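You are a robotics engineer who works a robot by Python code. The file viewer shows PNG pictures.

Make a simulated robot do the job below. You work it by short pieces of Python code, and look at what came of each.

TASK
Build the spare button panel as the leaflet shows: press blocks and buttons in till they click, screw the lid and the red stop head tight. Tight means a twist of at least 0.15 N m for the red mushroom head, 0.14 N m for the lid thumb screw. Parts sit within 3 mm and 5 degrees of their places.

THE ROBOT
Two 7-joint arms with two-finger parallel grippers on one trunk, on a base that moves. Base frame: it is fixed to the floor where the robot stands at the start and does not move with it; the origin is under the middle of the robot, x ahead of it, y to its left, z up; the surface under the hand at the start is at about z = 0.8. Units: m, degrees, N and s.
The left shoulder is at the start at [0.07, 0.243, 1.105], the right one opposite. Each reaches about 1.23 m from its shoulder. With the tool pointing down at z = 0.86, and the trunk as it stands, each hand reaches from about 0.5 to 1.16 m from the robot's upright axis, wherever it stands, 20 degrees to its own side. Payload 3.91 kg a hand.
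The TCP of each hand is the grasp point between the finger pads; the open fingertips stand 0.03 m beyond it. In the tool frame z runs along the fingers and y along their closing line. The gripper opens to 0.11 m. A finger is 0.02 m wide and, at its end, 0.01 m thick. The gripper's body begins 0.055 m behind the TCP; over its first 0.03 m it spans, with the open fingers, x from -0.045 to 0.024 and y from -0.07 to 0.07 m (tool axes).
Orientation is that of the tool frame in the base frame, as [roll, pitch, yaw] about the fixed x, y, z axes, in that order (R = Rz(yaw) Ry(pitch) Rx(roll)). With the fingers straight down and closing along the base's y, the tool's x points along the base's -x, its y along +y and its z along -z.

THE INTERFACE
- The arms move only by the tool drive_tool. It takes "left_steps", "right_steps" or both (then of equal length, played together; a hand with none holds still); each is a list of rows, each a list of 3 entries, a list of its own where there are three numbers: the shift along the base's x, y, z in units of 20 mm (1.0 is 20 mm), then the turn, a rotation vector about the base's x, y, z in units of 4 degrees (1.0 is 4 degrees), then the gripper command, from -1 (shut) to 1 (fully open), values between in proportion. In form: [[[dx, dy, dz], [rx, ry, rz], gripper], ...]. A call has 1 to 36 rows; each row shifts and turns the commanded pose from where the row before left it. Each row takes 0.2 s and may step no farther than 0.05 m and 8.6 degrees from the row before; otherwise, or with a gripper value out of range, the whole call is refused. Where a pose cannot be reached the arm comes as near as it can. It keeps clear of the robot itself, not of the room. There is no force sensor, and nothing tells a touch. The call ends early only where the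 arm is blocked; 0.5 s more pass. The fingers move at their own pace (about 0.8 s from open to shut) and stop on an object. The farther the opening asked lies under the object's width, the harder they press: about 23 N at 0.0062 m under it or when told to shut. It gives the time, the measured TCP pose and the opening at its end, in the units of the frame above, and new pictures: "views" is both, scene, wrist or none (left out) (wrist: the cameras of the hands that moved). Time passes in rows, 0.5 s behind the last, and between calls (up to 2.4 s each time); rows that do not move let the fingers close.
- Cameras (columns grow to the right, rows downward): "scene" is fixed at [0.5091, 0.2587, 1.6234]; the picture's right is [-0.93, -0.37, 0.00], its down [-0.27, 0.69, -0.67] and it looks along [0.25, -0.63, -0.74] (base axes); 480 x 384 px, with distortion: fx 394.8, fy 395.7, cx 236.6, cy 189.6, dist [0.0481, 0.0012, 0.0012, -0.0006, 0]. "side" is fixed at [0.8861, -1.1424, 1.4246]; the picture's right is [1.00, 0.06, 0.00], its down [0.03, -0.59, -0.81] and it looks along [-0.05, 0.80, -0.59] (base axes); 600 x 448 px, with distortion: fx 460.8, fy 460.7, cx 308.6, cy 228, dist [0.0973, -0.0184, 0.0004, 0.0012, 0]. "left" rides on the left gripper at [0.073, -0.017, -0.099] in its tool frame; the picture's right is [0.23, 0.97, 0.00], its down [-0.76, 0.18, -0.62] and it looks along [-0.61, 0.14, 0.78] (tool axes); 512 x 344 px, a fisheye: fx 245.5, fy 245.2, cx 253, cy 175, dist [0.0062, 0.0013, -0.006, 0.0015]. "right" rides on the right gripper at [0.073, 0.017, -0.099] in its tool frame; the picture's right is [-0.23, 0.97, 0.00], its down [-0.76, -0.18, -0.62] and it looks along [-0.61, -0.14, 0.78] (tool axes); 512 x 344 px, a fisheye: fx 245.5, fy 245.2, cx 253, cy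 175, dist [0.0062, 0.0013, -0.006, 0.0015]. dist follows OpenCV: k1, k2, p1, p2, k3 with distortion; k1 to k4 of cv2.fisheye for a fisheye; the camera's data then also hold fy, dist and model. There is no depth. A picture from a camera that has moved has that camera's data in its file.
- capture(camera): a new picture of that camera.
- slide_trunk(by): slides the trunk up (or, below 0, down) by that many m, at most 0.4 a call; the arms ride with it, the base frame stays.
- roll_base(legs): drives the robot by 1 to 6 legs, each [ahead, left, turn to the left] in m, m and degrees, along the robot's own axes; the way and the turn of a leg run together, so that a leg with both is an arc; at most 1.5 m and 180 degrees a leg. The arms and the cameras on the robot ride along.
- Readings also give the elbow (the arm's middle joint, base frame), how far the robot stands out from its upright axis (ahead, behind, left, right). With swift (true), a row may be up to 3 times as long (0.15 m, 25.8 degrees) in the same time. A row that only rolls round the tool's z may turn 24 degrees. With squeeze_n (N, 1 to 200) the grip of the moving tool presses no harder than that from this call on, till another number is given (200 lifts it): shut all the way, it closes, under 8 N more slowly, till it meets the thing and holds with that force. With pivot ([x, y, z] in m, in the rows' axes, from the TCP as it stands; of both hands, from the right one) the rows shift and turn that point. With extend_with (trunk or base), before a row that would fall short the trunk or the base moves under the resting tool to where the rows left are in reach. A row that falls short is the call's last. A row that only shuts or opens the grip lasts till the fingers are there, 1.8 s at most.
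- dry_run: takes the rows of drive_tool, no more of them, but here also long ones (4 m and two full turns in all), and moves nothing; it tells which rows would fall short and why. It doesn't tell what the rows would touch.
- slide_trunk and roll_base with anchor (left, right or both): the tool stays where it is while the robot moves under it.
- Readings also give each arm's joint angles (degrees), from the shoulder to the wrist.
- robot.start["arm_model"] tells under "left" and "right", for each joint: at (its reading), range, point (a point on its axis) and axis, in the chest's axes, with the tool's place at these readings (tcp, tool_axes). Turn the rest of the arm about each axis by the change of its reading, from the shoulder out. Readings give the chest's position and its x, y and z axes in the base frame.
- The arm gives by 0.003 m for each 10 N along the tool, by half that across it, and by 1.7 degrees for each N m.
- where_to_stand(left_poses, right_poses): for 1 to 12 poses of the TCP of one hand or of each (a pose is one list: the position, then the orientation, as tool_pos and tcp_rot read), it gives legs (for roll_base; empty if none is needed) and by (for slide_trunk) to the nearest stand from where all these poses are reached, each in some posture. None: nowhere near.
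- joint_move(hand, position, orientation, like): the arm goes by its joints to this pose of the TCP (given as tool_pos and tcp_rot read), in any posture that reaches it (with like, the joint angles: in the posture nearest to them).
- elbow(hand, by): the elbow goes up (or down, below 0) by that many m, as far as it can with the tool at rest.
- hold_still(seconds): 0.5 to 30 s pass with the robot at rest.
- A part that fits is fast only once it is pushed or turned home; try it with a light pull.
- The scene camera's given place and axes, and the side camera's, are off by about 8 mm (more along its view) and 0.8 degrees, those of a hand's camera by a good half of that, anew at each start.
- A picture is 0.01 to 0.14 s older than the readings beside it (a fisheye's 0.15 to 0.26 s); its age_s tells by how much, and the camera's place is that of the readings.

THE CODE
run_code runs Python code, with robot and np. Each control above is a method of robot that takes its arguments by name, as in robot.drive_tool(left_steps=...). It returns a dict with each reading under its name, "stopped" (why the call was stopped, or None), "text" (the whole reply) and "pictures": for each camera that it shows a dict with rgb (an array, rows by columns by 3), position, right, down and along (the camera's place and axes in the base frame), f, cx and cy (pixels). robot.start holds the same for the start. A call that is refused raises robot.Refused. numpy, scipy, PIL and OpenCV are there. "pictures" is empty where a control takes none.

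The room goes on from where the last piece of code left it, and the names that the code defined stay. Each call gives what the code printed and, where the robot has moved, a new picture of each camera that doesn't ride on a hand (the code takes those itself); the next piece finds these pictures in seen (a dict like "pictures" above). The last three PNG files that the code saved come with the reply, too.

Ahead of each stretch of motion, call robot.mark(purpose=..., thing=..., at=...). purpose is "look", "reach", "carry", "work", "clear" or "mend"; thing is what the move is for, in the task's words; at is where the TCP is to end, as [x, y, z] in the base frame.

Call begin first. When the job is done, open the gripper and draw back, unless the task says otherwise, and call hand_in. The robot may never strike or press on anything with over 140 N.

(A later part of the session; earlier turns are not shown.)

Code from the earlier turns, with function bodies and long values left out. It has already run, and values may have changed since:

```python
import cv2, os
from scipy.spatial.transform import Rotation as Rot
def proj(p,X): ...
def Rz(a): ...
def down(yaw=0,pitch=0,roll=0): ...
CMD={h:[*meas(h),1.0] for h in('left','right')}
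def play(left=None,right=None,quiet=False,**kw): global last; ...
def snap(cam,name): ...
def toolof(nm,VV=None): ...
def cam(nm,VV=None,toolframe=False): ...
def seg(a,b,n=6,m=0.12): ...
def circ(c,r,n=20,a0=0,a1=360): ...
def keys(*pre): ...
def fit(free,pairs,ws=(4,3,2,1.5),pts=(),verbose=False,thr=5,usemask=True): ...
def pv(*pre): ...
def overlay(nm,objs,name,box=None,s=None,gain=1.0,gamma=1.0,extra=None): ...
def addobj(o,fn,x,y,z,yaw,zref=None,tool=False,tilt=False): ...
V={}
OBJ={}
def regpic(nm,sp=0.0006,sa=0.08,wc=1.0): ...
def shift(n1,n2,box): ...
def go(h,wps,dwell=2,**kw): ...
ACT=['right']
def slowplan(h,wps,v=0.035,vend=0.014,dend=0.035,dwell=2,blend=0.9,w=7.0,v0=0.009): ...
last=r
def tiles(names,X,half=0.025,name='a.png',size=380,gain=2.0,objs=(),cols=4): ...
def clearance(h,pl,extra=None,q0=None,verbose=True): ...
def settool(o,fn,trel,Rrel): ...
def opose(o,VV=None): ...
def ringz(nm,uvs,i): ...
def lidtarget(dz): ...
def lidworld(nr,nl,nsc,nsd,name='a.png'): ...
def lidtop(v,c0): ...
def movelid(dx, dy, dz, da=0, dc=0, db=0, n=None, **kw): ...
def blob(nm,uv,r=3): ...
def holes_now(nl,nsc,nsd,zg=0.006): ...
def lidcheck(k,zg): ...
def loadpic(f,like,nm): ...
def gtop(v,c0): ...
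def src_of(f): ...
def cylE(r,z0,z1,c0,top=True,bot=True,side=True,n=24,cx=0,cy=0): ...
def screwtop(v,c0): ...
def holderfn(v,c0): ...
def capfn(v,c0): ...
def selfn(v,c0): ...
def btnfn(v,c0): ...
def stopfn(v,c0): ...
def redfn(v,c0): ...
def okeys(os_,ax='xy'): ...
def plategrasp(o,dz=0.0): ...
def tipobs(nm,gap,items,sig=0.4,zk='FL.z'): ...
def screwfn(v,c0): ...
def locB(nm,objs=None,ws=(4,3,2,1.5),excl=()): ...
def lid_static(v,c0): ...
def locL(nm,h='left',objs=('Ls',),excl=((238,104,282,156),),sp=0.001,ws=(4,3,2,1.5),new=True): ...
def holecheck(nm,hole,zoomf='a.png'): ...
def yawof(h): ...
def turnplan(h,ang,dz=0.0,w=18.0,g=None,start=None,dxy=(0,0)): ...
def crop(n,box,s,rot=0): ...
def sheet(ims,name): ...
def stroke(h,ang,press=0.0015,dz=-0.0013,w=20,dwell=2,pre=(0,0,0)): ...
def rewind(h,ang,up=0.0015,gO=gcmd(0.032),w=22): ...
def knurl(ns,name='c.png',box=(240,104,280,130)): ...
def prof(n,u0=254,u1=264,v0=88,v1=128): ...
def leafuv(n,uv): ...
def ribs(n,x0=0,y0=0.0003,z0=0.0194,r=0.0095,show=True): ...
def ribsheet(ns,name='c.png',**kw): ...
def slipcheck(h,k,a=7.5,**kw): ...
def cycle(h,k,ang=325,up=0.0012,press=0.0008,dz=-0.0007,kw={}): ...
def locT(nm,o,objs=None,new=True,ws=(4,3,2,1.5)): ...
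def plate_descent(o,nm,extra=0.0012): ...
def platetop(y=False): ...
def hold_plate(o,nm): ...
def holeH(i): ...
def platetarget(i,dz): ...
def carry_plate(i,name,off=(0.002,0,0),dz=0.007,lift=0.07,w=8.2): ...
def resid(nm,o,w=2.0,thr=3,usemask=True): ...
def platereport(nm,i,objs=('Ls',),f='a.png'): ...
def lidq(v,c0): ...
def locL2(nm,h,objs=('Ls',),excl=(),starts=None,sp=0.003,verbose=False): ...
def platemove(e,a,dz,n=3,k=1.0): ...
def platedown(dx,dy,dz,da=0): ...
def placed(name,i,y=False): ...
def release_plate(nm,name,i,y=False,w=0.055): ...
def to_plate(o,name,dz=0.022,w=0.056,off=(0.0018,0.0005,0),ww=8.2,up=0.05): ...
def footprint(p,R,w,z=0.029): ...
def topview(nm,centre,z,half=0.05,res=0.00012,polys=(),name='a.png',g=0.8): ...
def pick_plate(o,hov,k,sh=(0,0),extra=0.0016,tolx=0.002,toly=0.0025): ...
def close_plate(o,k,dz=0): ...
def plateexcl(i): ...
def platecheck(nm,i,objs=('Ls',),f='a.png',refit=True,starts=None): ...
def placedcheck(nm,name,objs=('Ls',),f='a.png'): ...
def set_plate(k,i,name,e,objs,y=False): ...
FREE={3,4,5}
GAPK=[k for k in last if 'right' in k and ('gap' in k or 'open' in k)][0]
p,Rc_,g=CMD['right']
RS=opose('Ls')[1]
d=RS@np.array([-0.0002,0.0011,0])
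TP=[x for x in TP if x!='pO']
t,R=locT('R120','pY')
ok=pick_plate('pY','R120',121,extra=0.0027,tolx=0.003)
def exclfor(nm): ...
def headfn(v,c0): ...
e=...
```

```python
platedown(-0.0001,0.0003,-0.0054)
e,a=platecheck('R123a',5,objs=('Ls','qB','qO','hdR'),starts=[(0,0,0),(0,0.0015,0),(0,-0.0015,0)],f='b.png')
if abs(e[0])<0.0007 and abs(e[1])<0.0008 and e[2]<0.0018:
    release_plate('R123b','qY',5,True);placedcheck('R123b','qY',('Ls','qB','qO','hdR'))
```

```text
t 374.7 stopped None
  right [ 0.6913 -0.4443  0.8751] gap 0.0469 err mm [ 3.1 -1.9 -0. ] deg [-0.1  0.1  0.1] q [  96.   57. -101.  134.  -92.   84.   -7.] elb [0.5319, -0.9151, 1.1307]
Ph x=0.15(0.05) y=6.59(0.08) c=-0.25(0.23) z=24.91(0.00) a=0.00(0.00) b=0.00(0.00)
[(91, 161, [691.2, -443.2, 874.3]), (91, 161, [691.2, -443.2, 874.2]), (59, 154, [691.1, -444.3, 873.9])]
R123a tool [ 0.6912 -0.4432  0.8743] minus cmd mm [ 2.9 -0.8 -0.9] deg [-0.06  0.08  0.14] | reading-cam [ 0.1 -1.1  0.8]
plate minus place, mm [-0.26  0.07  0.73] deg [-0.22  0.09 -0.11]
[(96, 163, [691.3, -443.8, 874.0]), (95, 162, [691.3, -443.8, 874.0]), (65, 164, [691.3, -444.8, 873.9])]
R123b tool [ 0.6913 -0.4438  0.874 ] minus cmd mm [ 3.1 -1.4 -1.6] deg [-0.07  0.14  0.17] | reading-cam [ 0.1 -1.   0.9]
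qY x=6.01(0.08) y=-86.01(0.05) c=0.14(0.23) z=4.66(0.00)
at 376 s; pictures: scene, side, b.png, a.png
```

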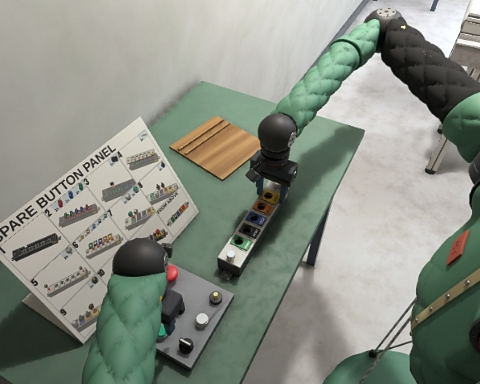

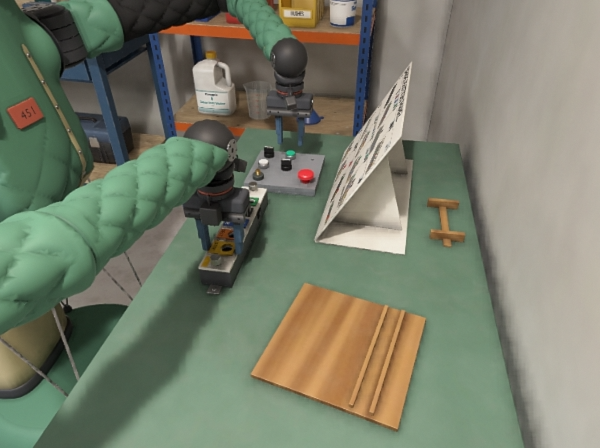

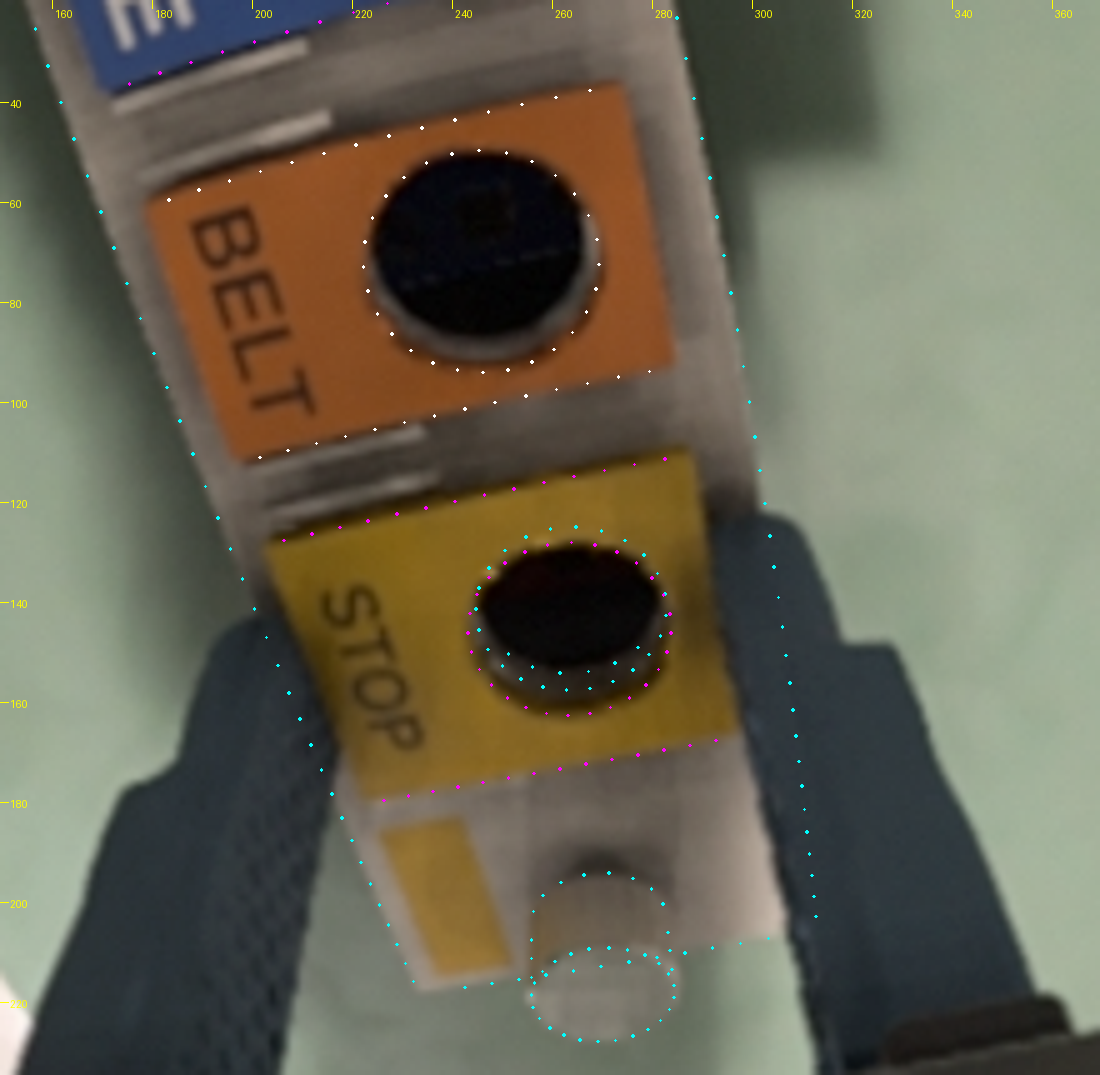

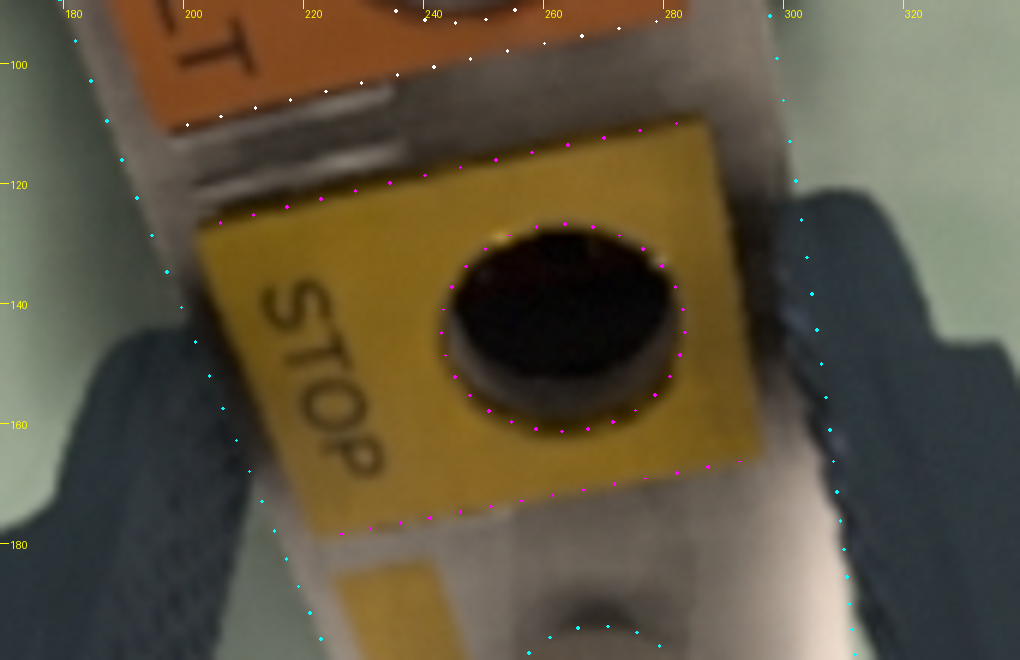

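```python
ACT[:]=['left']
HP=['bGr','bWh','seA','seB','stp','red']
t,R=locB('L124',['B']+HP)
overlay('L124',['B']+HP,'a.png',(100,0,512,240),3.5,gamma=0.8)
sheet([crop('L124',(225,70,295,140),9),crop('L70',(415,115,480,180),9),crop('L87',(335,100,395,165),9)],'b.png')
print(np.round((opose('bGr')[0]-t)@R*1e3,2))
```

```text
L124 tool [ 0.7868 -0.0147  0.8925] minus cmd mm [ 1.6 -1.2  3.6] deg [-0.01  0.13  0.33] | reading-cam [-0.7  1.9  0.8]
[ 0.25  0.2  70.27]
at 376 s; pictures: a.png, b.png
```

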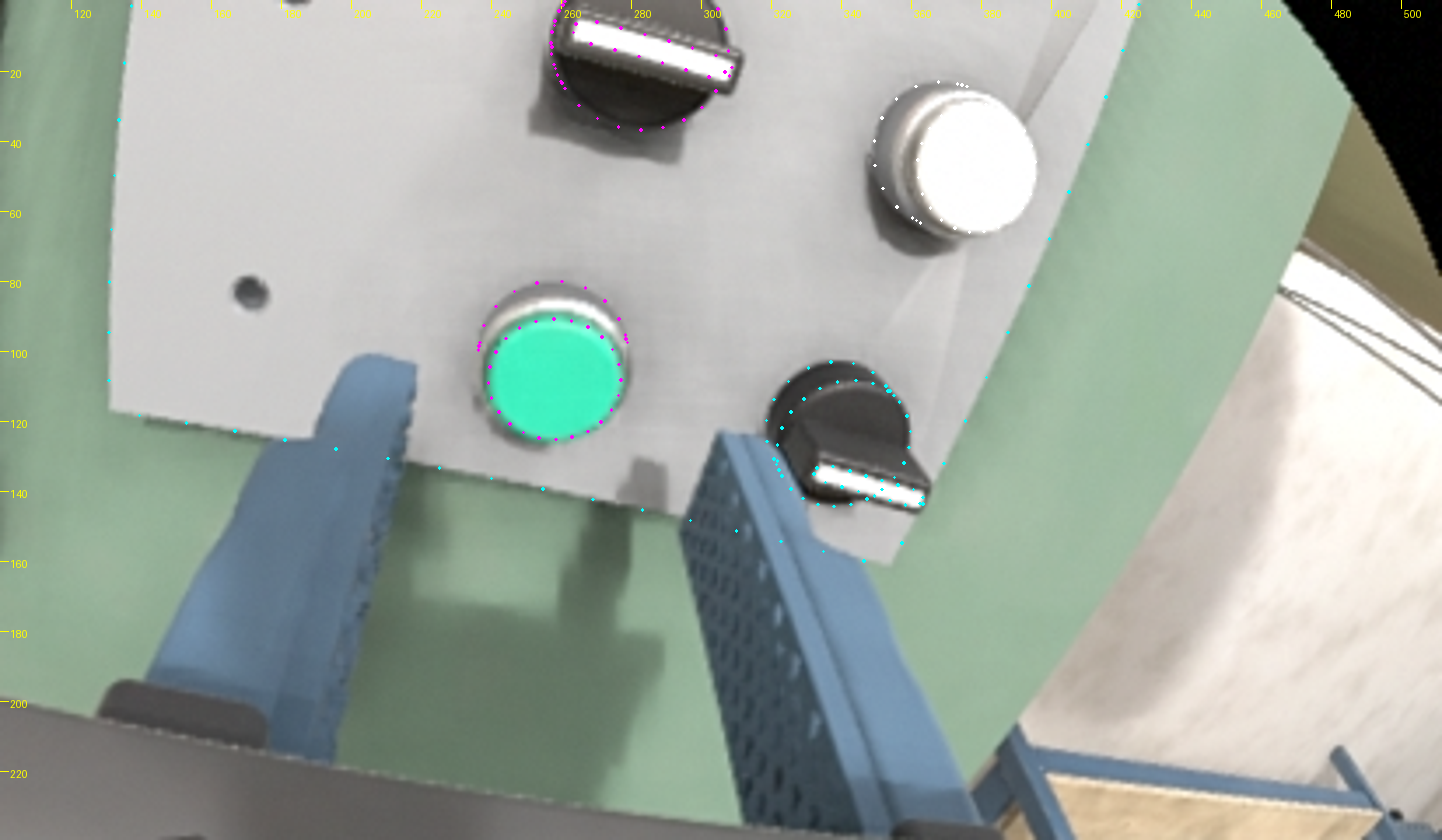

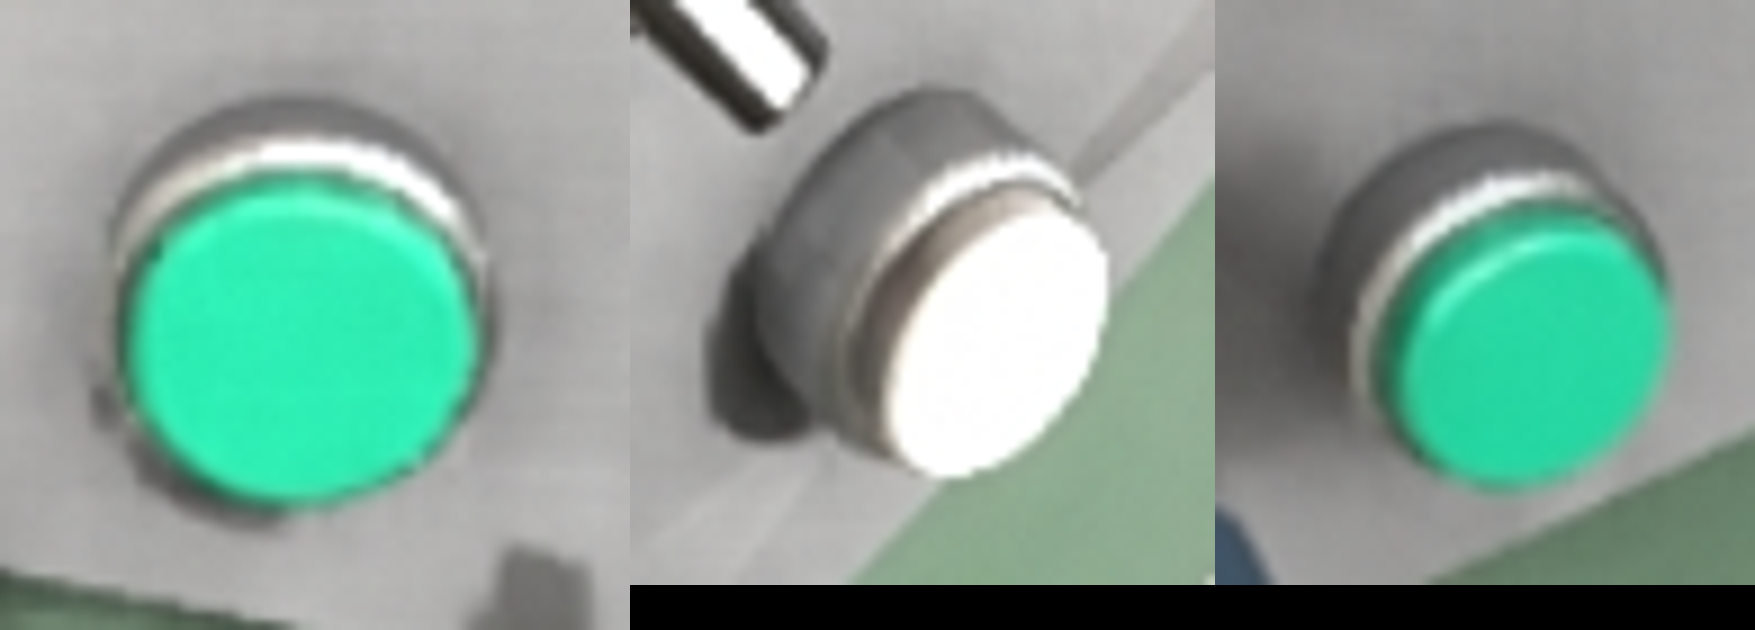

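```python
ACT[:]=['left','right']
p,Rc_,g=CMD['right']
plR=slowplan('right',[(p+[0,0,0.05],Rc_,g),(np.array([0.67,-0.58,0.97]),down(-90),g),(np.array([0.655,-0.745,0.97]),down(-85),g)],v=0.035,blend=0.7);clearance('right',plR)
p,Rc_,g=CMD['left'];tgt=p+(opose('bGr')[0]+[0,0,0.0322]-t)
plL=slowplan('left',[(tgt,down(83.6-0.3),g)],v=0.012,vend=0.008,dend=0.012)
plL=[CMD['left']]*max(0,len(plR)-len(plL))+plL
robot.mark(purpose='reach',thing='green button',at=[float(x) for x in tgt])
play(left=plL,right=plR);ACT[:]=['left']
def grabcheck(nm,o,objs=None,masked=True):
    t,R=locB(nm,objs or ['B']+[x for x in HP if x!='red']);fit([o+'.x',o+'.y'],[(nm,o)],ws=(2,1.5),thr=3,usemask=masked);pv(o)
    e=(opose(o)[0]-t)@R;print(o,'foot in tool',np.round(e*1e3,2));overlay(nm,['B']+HP,'a.png',(170,60,370,210),5,gamma=0.8);return t,R,e
t,R,e=grabcheck('L125','bGr')
```

```text
min hand-leaflet 0.156 hand-wall 0.462 forearm axis-leaflet 0.308 lowest 0.857 elbow z 1.108 ikerr 0.0000 [104.  91. -96. 129. -85.  97. -57.]
t 379.4 stopped None
  left [ 0.7856 -0.0139  0.854 ] gap 0.0437 err mm [ 0.8 -0.2  3.2] deg [-0.1  0.2  0.1] q [  95.   55. -103.  122.  -92.   81.  -30.] elb [0.5528, 0.4266, 1.1288]
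  right [ 0.6595 -0.7462  0.9686] gap 0.0548 err mm [ 4.5 -1.2 -1.4] deg [ 0.2 -0.1 -0.1] q [ 99.  90. -92. 128. -86.  95. -57.] elb [0.2371, -1.0244, 1.1137]
L125 tool [ 0.7867 -0.0157  0.8534] minus cmd mm [ 1.8 -1.9  2.7] deg [0.1  0.14 0.05] | reading-cam [-1.1  1.8  0.6]
bGr x=786.51(0.06) y=-14.91(0.06) c=-6.50(0.00) z=0.00(0.00)
bGr foot in tool [-0.71  0.18 31.23]
at 379 s; pictures: scene, side, a.png
```

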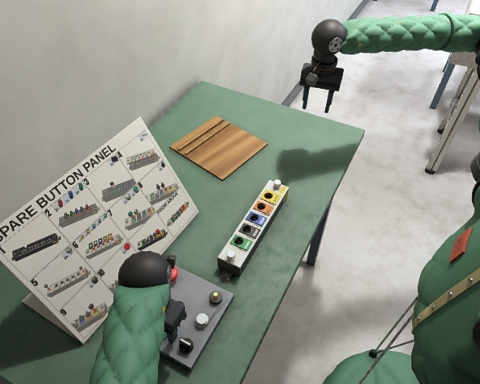

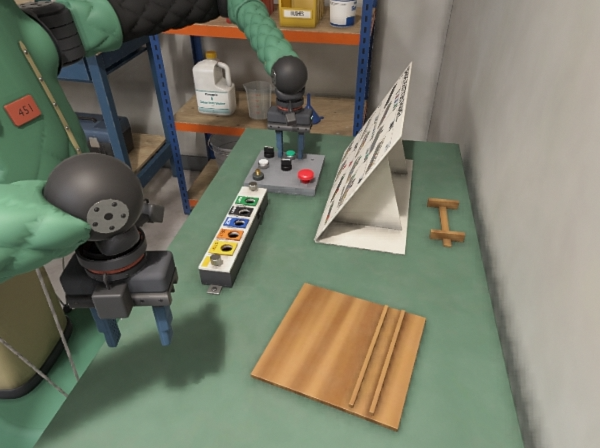

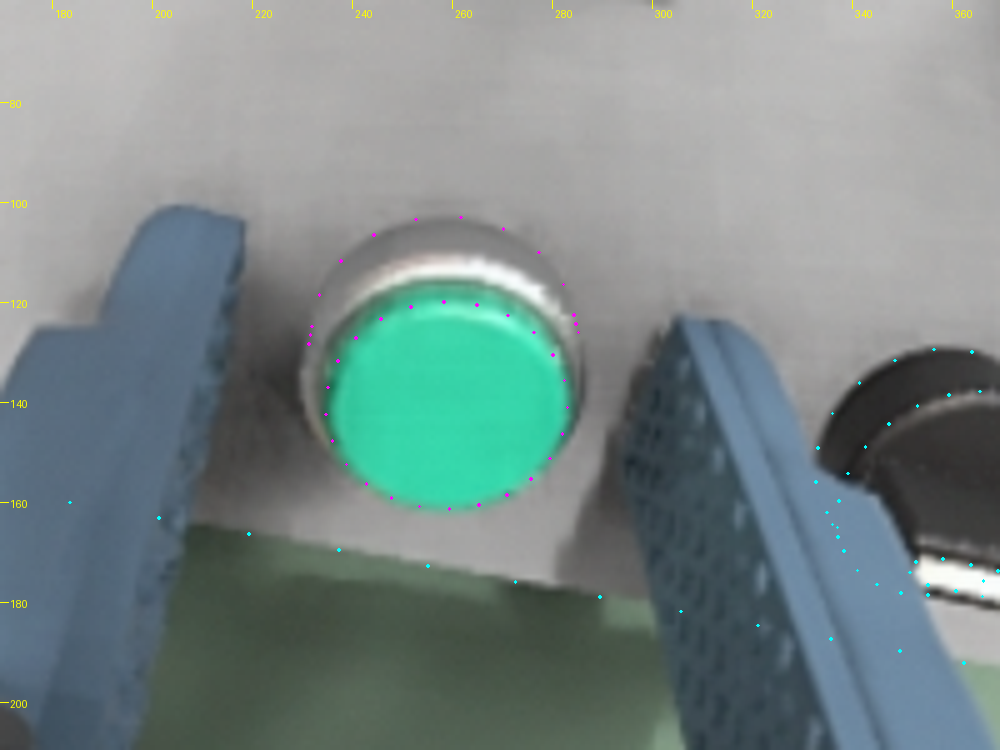

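```python
def close_part(nm,o,dz=0,dx=0):
    p,Rc_,g=CMD['left'];d=Rc_@np.array([dx,0,0])+[0,0,dz]
    play(left=[(p+d,Rc_,g)]*int(np.any(d!=0))+[(p+d,Rc_,-1)]*4)
    t,R=locB(nm,['B']+[x for x in HP if x not in('red',o)]);fit([o+'.x',o+'.y'],[(nm,o)],ws=(2,1.5),thr=3,usemask=False);pv(o)
    tp,Rp=opose(o);settool('Ah',OBJ[o]['fn'],(tp-t)@R,R.T@Rp);pv('Ah');overlay(nm,['Ah'],'b.png',(210,80,310,180),7,gamma=0.8)
close_part('L126','bGr',dz=0.0014,dx=-0.0004)
def parttarget(i,dz):
    c,RS=holeH(i);tl,Rl=opose('Ah');Rt=RS@Rl.T;Rt=down(np.degrees(np.arctan2(-Rt[1,0],-Rt[0,0])))
    return c+[0,0,V['PLd.t']+dz]-Rt@tl,Rt
def carry_part(i,name,dz=0.024,off=(0.003,0,0.002),lift=0.05,top=0.062):
    pT,RT=parttarget(i,dz);pT=pT-np.array(off);p,Rc_,g=CMD['left']
    zc=max(p[2]+top,pT[2]+0.012)
    wps=[(p+[0,0,0.028],Rc_,-1),(np.r_[(p+(pT-p)*0.06)[:2],zc],Rc_,-1),(np.r_[(pT+(p-pT)*0.06)[:2],zc+0.004],RT,-1),(pT,RT,-1)]
    pl=slowplan('left',wps,v=0.035,blend=0.5,v0=0.005,vend=0.012);print(len(pl),np.round([x[0]-p for x in pl[:4]],4).tolist());clearance('left',pl)
    robot.mark(purpose='carry',thing=name,at=[float(x) for x in pT]);return pl
print(parttarget(1,0.024)[0])
```

```text
t 380.8 stopped None
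  left [ 0.7855 -0.0148  0.8557] gap 0.0276 err mm [ 0.6 -1.5  3.5] deg [0.  0.3 0.1] q [  95.   55. -103.  122.  -92.   81.  -30.] elb [0.549, 0.4254, 1.1308]
L126 tool [ 0.786  -0.0164  0.8553] minus cmd mm [ 1.1 -3.1  3.1] deg [0.2  0.18 0.04] | reading-cam [-0.5  1.6  0.4]
bGr x=786.17(0.06) y=-15.04(0.06) c=-6.50(0.00) z=0.00(0.00)
Ah x=-1.31(0.00) y=-0.16(0.00) c=0.00(0.00) z=33.07(0.00) a=0.00(0.00) b=0.00(0.00)
[ 0.7161 -0.2762  0.9057]
at 381 s; pictures: scene, side, b.png
```

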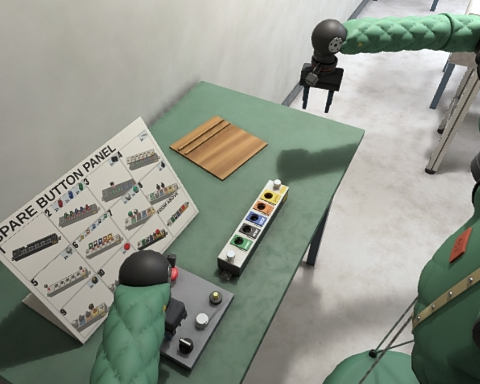

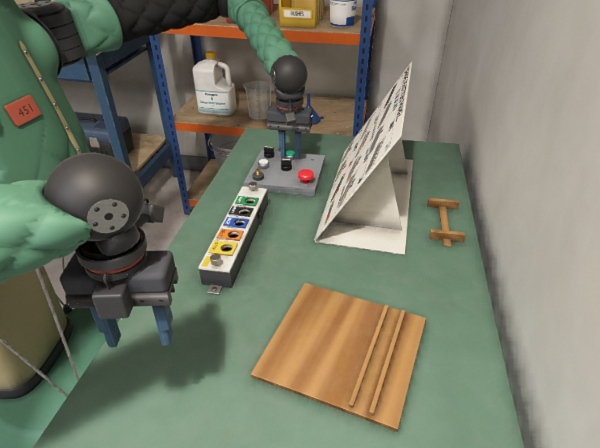

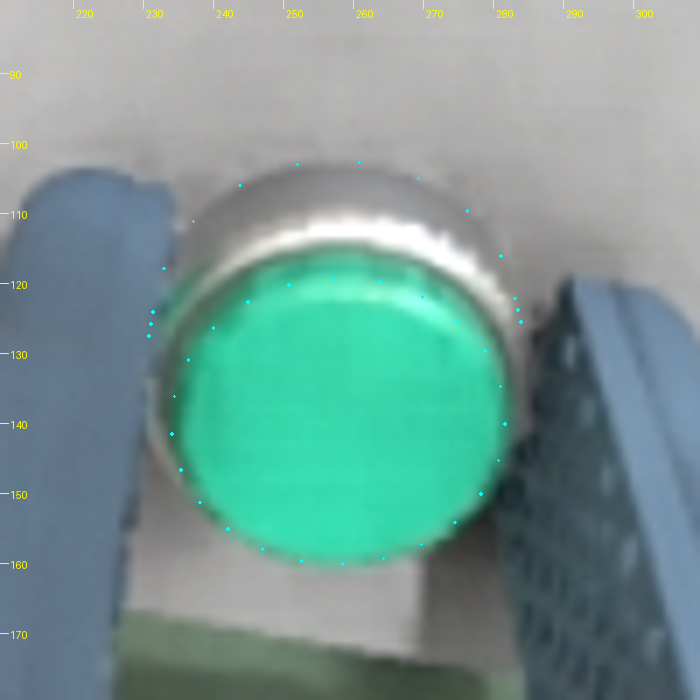

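```python
V['Ah.y']=0.0002
PLQ=['qG','qK','qB','qO','qY']
def platefull(y=False):
    def f(v,c0):
        w=v['PLd.wy' if y else 'PLd.w'];x0=-v['PLd.x0'];x1=v['PLd.x1y' if y else 'PLd.x1']
        return [seg((x0,s*w,0),(x1,s*w,0),14,0.06) for s in(1,-1)]+[seg((x,-w,0),(x,w,0),8,0.1) for x in(x0,x1)]+[circ((0,0,0),v['PLd.r'],28)]
    return f
for q in PLQ: OBJ[q]['fn']=platefull(q=='qY')
pl=carry_part(1,'green button',off=(0.003,0,0.003),top=0.072);play(left=pl)
def partexcl(nm):
    c=cam(nm,toolframe=True);tl,Rl=opose('Ah');a=np.radians(np.arange(0,360,15))
    U=proj(c,tl+np.vstack([np.c_[r*np.cos(a),r*np.sin(a),np.full(len(a),-z)] for r,z in((0.0145,0),(0.0145,0.016),(0.011,-0.018))]))
    return [(int(U[:,0].min())-2,int(U[:,1].min())-2,int(U[:,0].max())+2,int(U[:,1].max())+12)]
def partcheck(nm,i,objs=None,f='a.png',starts=None,new=True):
    if new: snap('left',nm)
    regpic(nm);objs=objs or ['Ls','hdL','hdR']+PLQ
    t,R=locL2(nm,'left',objs=objs,excl=partexcl(nm),starts=starts or [(0,dy,dz) for dy in(-0.0015,0.0015) for dz in(-0.001,0.0015)])
    tl,Rl=opose('Ah');cH,RS=holeH(i);e=(t+R@tl-cH)@RS-[0,0,V['PLd.t']];a=Rot.from_matrix(RS.T@R@Rl).as_euler('xyz',degrees=True)
    print('part foot minus place, mm',np.round(e*1e3,2),'deg',np.round(a,2))
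    overlay(nm,list(objs)+['Ah'],f,(160,0,380,215),5,gamma=0.85);return e,a
e,a=partcheck('L127',1);snap('side','sd127');snap('scene','sc127')
tiles(['sd127','sc127'],holeH(1)[0]+[0,0,0.018],half=0.035,size=600,gain=1.2,name='b.png')
```

```text
18 [[0.0, -0.0, 0.0069], [-0.0001, -0.0004, 0.018], [-0.001, -0.0037, 0.0373], [-0.0044, -0.0162, 0.0653]]
min hand-leaflet 0.085 hand-wall 0.414 forearm axis-leaflet 0.250 lowest 0.829 elbow z 1.133 ikerr 0.0000 [ 98.  28. -99. 122. -87.  82.  -2.]
t 384.5 stopped None
  left [ 0.7136 -0.2769  0.9063] gap 0.0276 err mm [ 0.1 -0.7  3.6] deg [-0.1  0.2  0.3] q [ 98.  28. -98. 122. -87.  82.  -2.] elb [0.6984, 0.2239, 1.1643]
[(61, 160, [713.4, -278.2, 906.2]), (58, 145, [713.7, -275.6, 906.2]), (57, 144, [713.7, -275.5, 906.3])]
L127 tool [ 0.7134 -0.2782  0.9062] minus cmd mm [-0.1 -2.   3.5] deg [-0.14  0.23  0.44] | reading-cam [0.2 1.3 0.1]
part foot minus place, mm [-3.   -2.41 24.54] deg [-0.35  0.02  0.44]
at 385 s; pictures: scene, side, a.png, b.png
```

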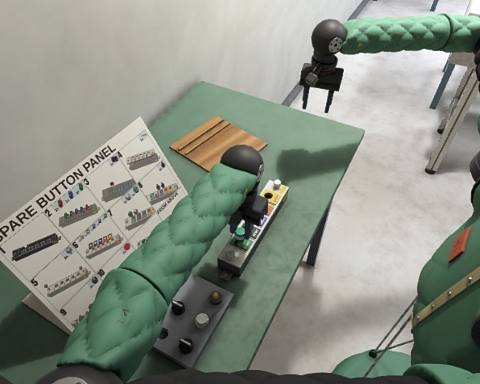

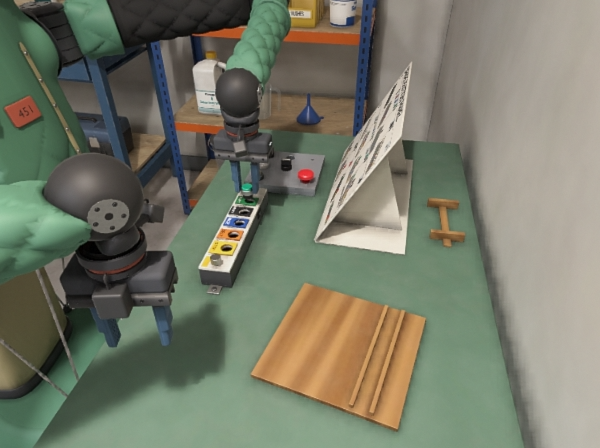

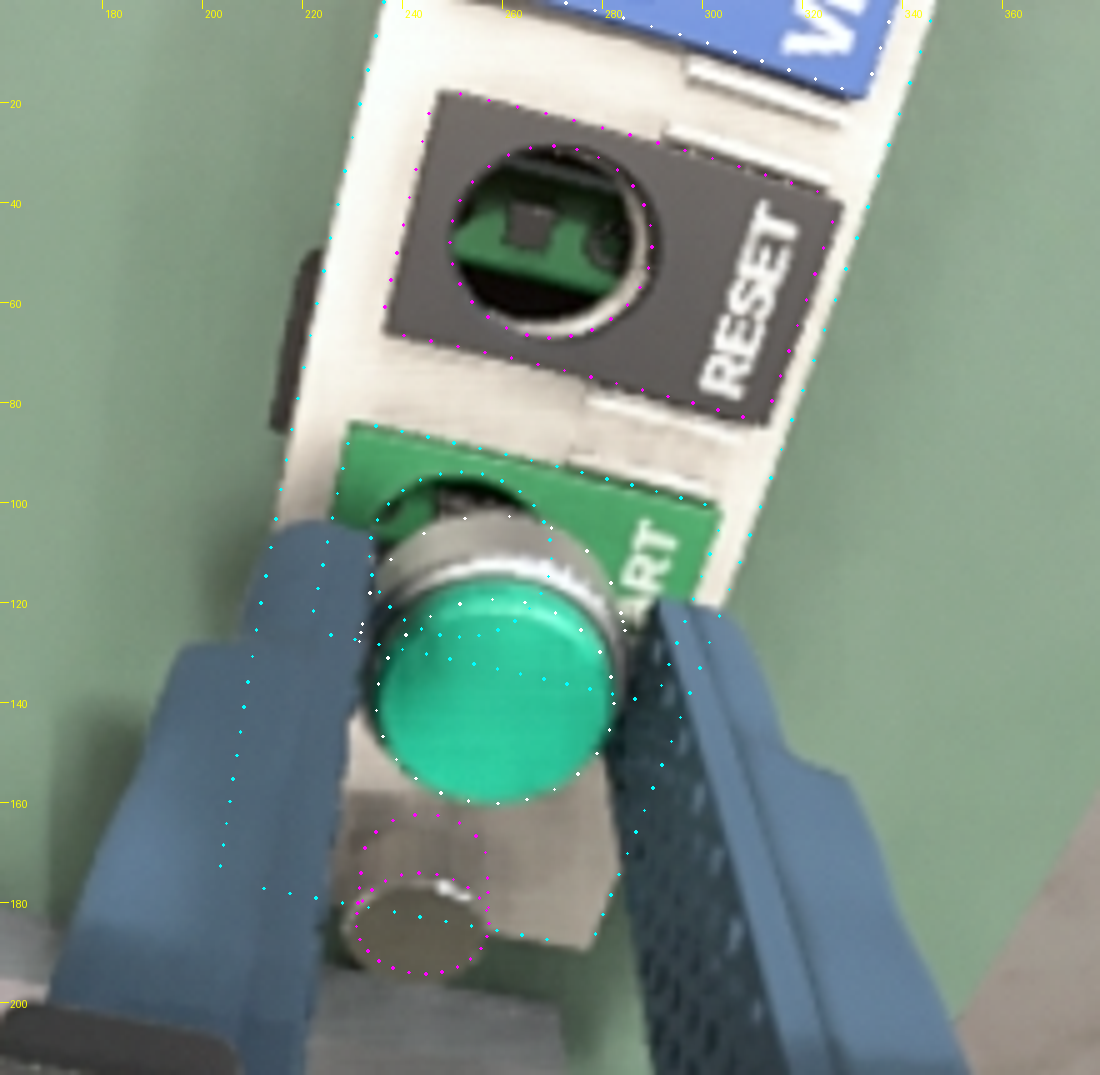

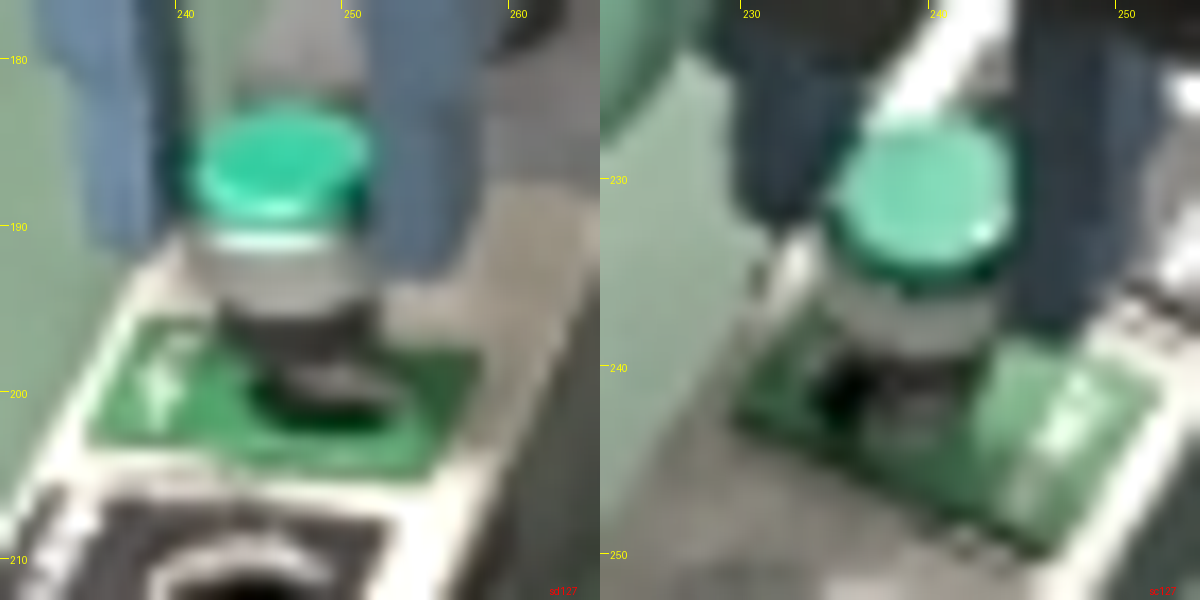

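```python
def platesil(y=False):
    def f(v,c0):
        w=v['PLd.wy' if y else 'PLd.w'];x0=-v['PLd.x0'];x1=v['PLd.x1y' if y else 'PLd.x1'];T=v['PLd.t']
        E=[seg((x0+0.021*(s*c0[1]>w),s*w,-T*(s*c0[1]>w)),(x1,s*w,-T*(s*c0[1]>w)),12,0.06) for s in(1,-1)]
        E+=[seg((x,-w,-T*(s*c0[0]>s*x)),(x,w,-T*(s*c0[0]>s*x)),8,0.1) for s,x in((-1,x0),(1,x1))]
        return E
    return f
def platehole(v,c0):
    a=np.degrees(np.arctan2(c0[1],c0[0]));d=np.hypot(c0[0],c0[1]);r=v['PLd.r'];hw=np.degrees(np.arccos(min(1,r/d))) if d>r else 0
    E=[circ((0,0,-v['PLd.t']),r,12,a+hw+15,a+360-hw-15)] if d>r else [circ((0,0,-v['PLd.t']),r,24)]
    if hw>20: E.append(circ((0,0,0),r,14,a-hw+5,a+hw-5))
    return E
def platemodel(y):
    s=platesil(y);return lambda v,c0: s(v,c0)+platehole(v,c0)
for q in PLQ: OBJ[q]['fn']=platemodel(q=='qY')
def lidhole(v,c0):
    a=np.degrees(np.arctan2(-c0[1],-c0[0]));return [circ((0,0,-v['Lq.t']),v['Lq.r'],12,a-70,a+70)]
for i in range(1,6): addobj('lh%d'%i,lidhole,V['Lq.hx'],V['Lq.y%d'%i],0,0);OBJ['lh%d'%i]['parent']='Ls'
e,a=partcheck('L127',1,objs=['Ls','hdL','qG','qK','qB','lh2'],new=False)
fit(okeys(['qG','qK'],'xyc')+keys('P_L127'),[('L127',o) for o in('Ls','hdL','qG','qK','qB','lh2')],ws=(2,1.5,1.5),thr=3);pv('qG','qK')
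for o in('Ls','hdL','qG','qK','qB','lh2'): r=resid('L127',o);print(o,len(r),np.round(np.median(np.abs(r)),2))
t,R=toolof('L127');print(np.round((t+R@opose('Ah')[0]-holeH(1)[0])@opose('Ls')[1]*1e3,2))
overlay('L127',['Ls','hdL','qG','qK','qB','lh2'],'a.png',(200,0,350,200),5.5,gamma=0.85)
c=cam('sd127')
for L in(0,0.01,0.014,0.018): print(L,proj(c,t+R@(opose('Ah')[0]+[0.011,0,L])))
print(proj(c,holeH(1)[0]+[0,-0.0115,0.004]))
```

```text
[(64, 162, [713.4, -278.6, 904.9]), (64, 162, [713.4, -278.6, 904.9]), (61, 145, [713.8, -274.9, 906.4])]
L127 tool [ 0.7134 -0.2786  0.9049] minus cmd mm [-0.1 -2.3  2.2] deg [-0.1   0.28  0.41] | reading-cam [0.2 1.7 1.4]
part foot minus place, mm [-3.   -2.73 23.21] deg [-0.3   0.07  0.41]
qG x=6.44(0.20) y=83.88(0.11) c=-0.30(0.60) z=3.86(0.00)
qK x=4.81(0.07) y=41.92(0.09) c=-0.72(0.24) z=3.86(0.00)
Ls 38 0.45
hdL 24 0.43
qG 15 0.08
qK 66 0.35
qB 7 0.21
lh2 12 0.31
[-3.16 -2.75 27.18]
0 [[245.3223 195.1494]]
0.01 [[245.6525 198.9948]]
0.014 [[245.7832 200.52  ]]
0.018 [[245.9133 202.0378]]
[[248.325  203.6108]]
at 385 s; pictures: a.png
```

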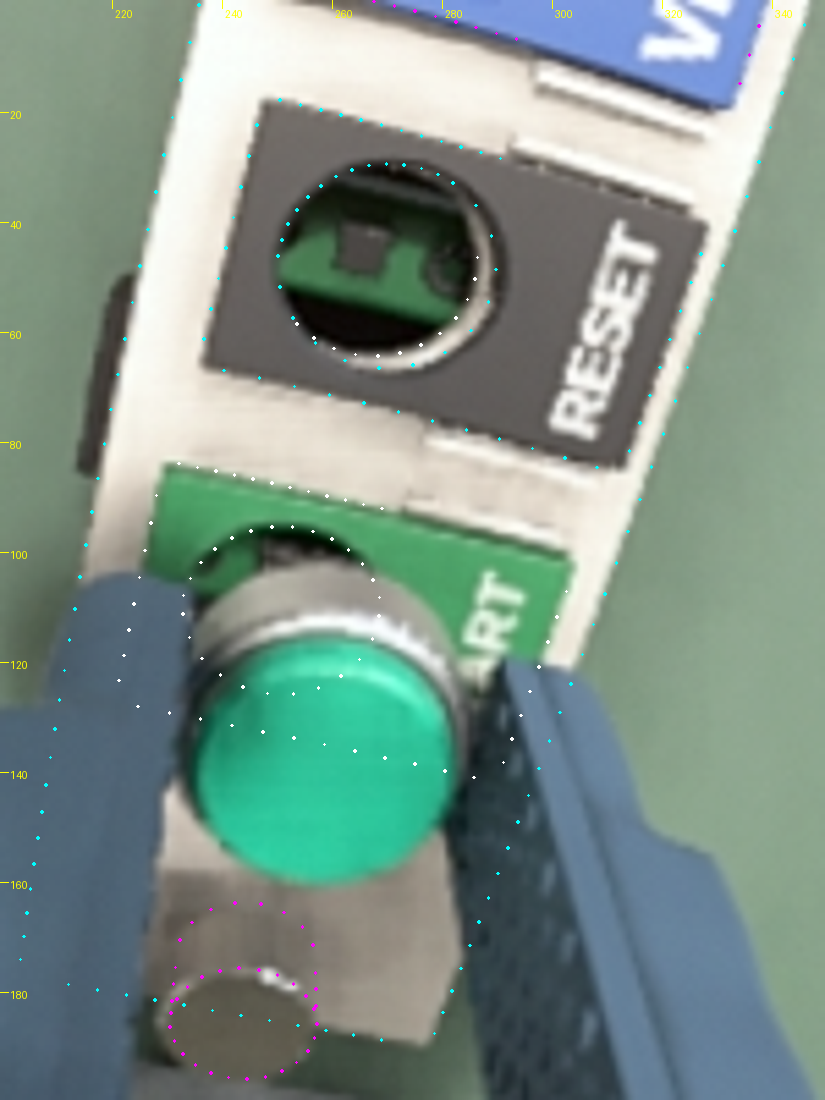

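```python
def partmove(dx,dy,dz,da=0,n=3,**kw):
    p,Rc_,g=CMD['left'];d=opose('Ls')[1]@np.array([dx,dy,0]);d[2]=dz
    return go('left',[(p+d,Rz(da)@Rc_,None)],n=n,**kw)
OB=['Ls','hdL','qG','qK','qB','lh2']
partmove(0.0030,0.0026,-0.0078,da=-0.4)
e,a=partcheck('L128',1,objs=OB);snap('side','sd128');snap('scene','sc128')
tiles(['sd128','sc128'],holeH(1)[0]+[0,0,0.014],half=0.03,size=600,gain=1.3,name='b.png')
```

```text
t 385.6 stopped None
  left [ 0.7178 -0.2743  0.8967] gap 0.0276 err mm [ 1.1 -0.3  1.8] deg [-0.1  0.2  0.2] q [ 97.  28. -99. 122. -88.  82.  -3.] elb [0.702, 0.2249, 1.1598]
[(83, 165, [716.9, -276.4, 896.0]), (83, 165, [717.0, -276.4, 896.0]), (62, 144, [717.4, -272.7, 897.1])]
L128 tool [ 0.7169 -0.2764  0.896 ] minus cmd mm [ 0.2 -2.4  1.1] deg [-0.04  0.25  0.29] | reading-cam [0.9 2.1 0.7]
part foot minus place, mm [ 0.34 -0.14 14.32] deg [-0.25  0.05 -0.11]
at 386 s; pictures: scene, side, a.png, b.png
```

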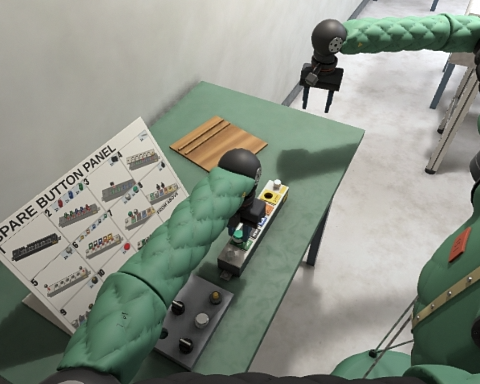

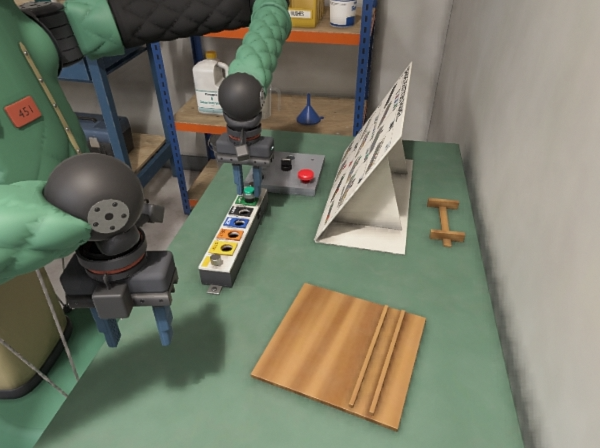

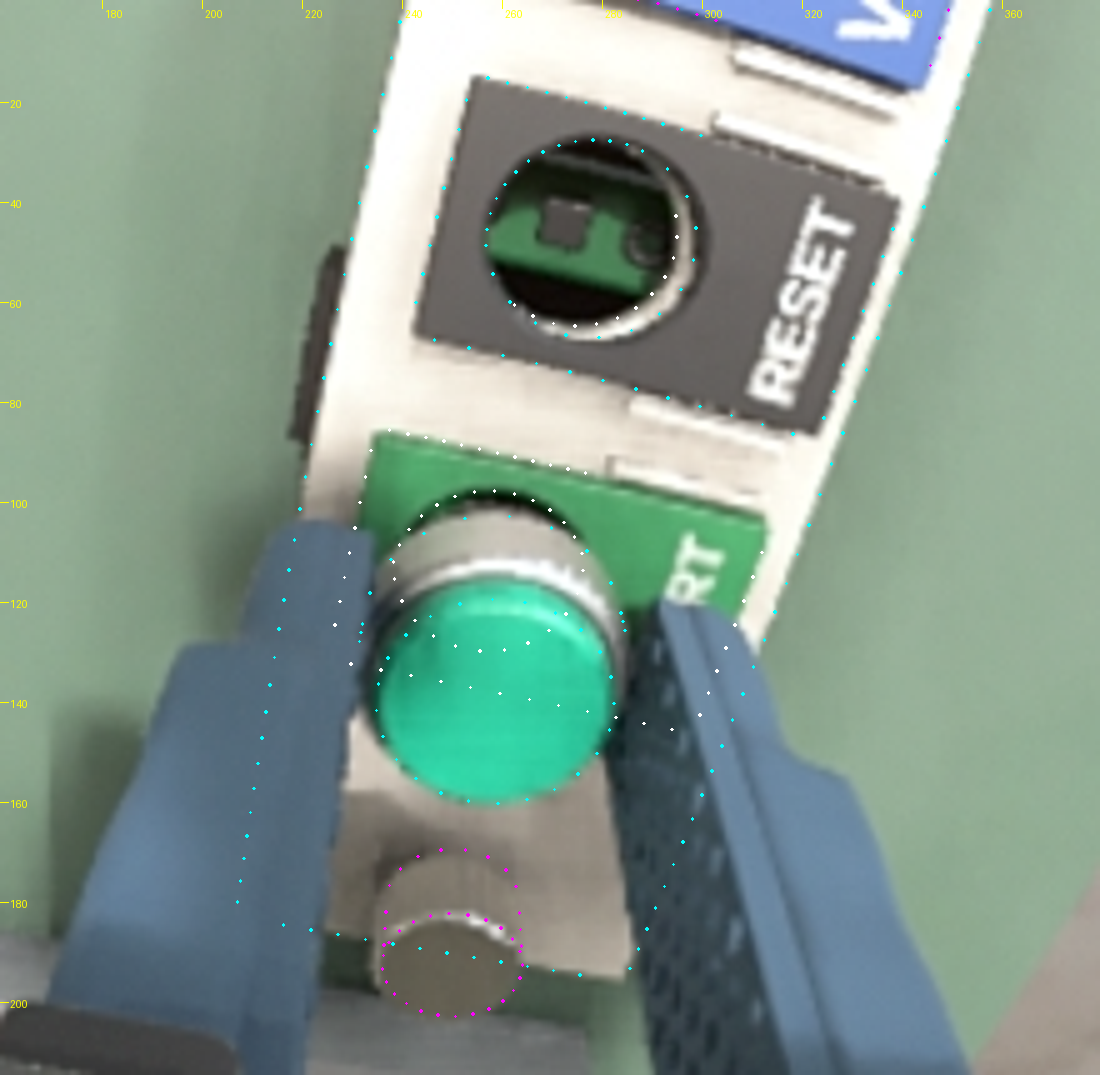

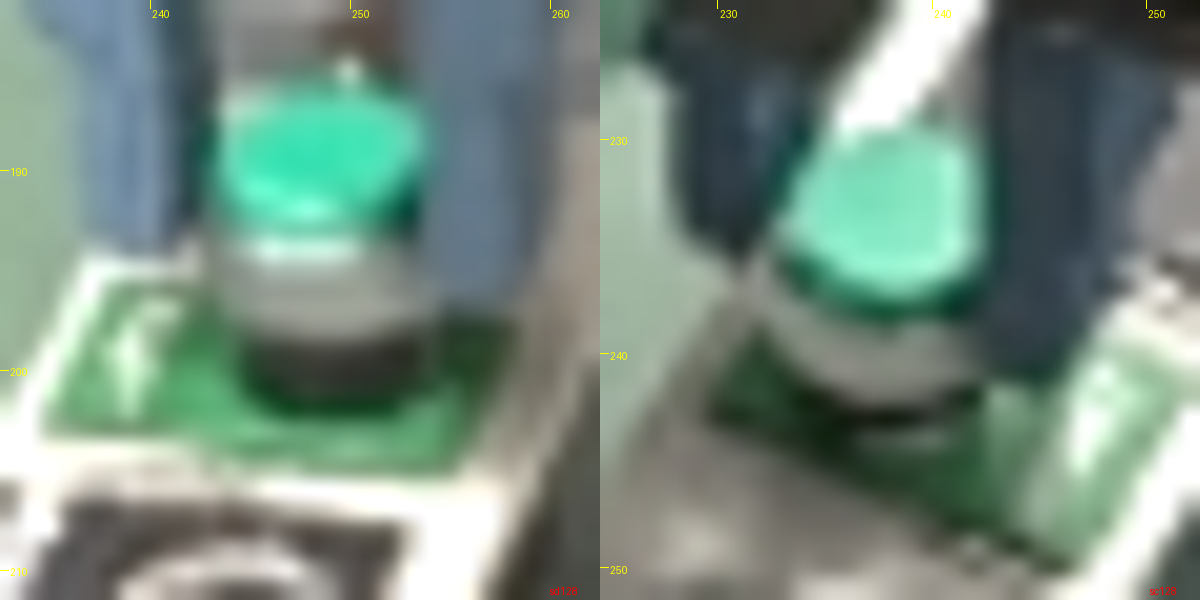

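```python
partmove(-0.0001,0.0001,-0.010,n=4)
e,a=partcheck('L129',1,objs=OB,starts=[(0,0,0),(0,-0.002,0),(0,-0.002,-0.001)]);snap('side','sd129')
tiles(['sd128','sd129'],holeH(1)[0]+[0,0,0.014],half=0.03,size=500,gain=1.3,name='b.png');print(shift('L128','L129',(240,108,278,156)))
```

```text
t 387.0 stopped None
  left [ 0.7187 -0.2744  0.8888] gap 0.0276 err mm [ 2.  -0.5  3.9] deg [-0.1  0.3  0.2] q [ 96.  28. -99. 122. -89.  81.  -3.] elb [0.7012, 0.226, 1.1544]
[(68, 162, [716.5, -276.1, 887.1]), (67, 161, [716.4, -276.1, 886.9]), (66, 162, [716.5, -275.8, 887.7])]
L129 tool [ 0.7165 -0.2761  0.8871] minus cmd mm [-0.2 -2.3  2.3] deg [-0.06  0.31  0.23] | reading-cam [2.2 1.7 1.7]
part foot minus place, mm [-0.17  0.04  5.46] deg [-0.27  0.1  -0.17]
(0.9746, array([ 0.1462, -0.0486], dtype=float32))
at 387 s; pictures: scene, side, a.png, b.png
```

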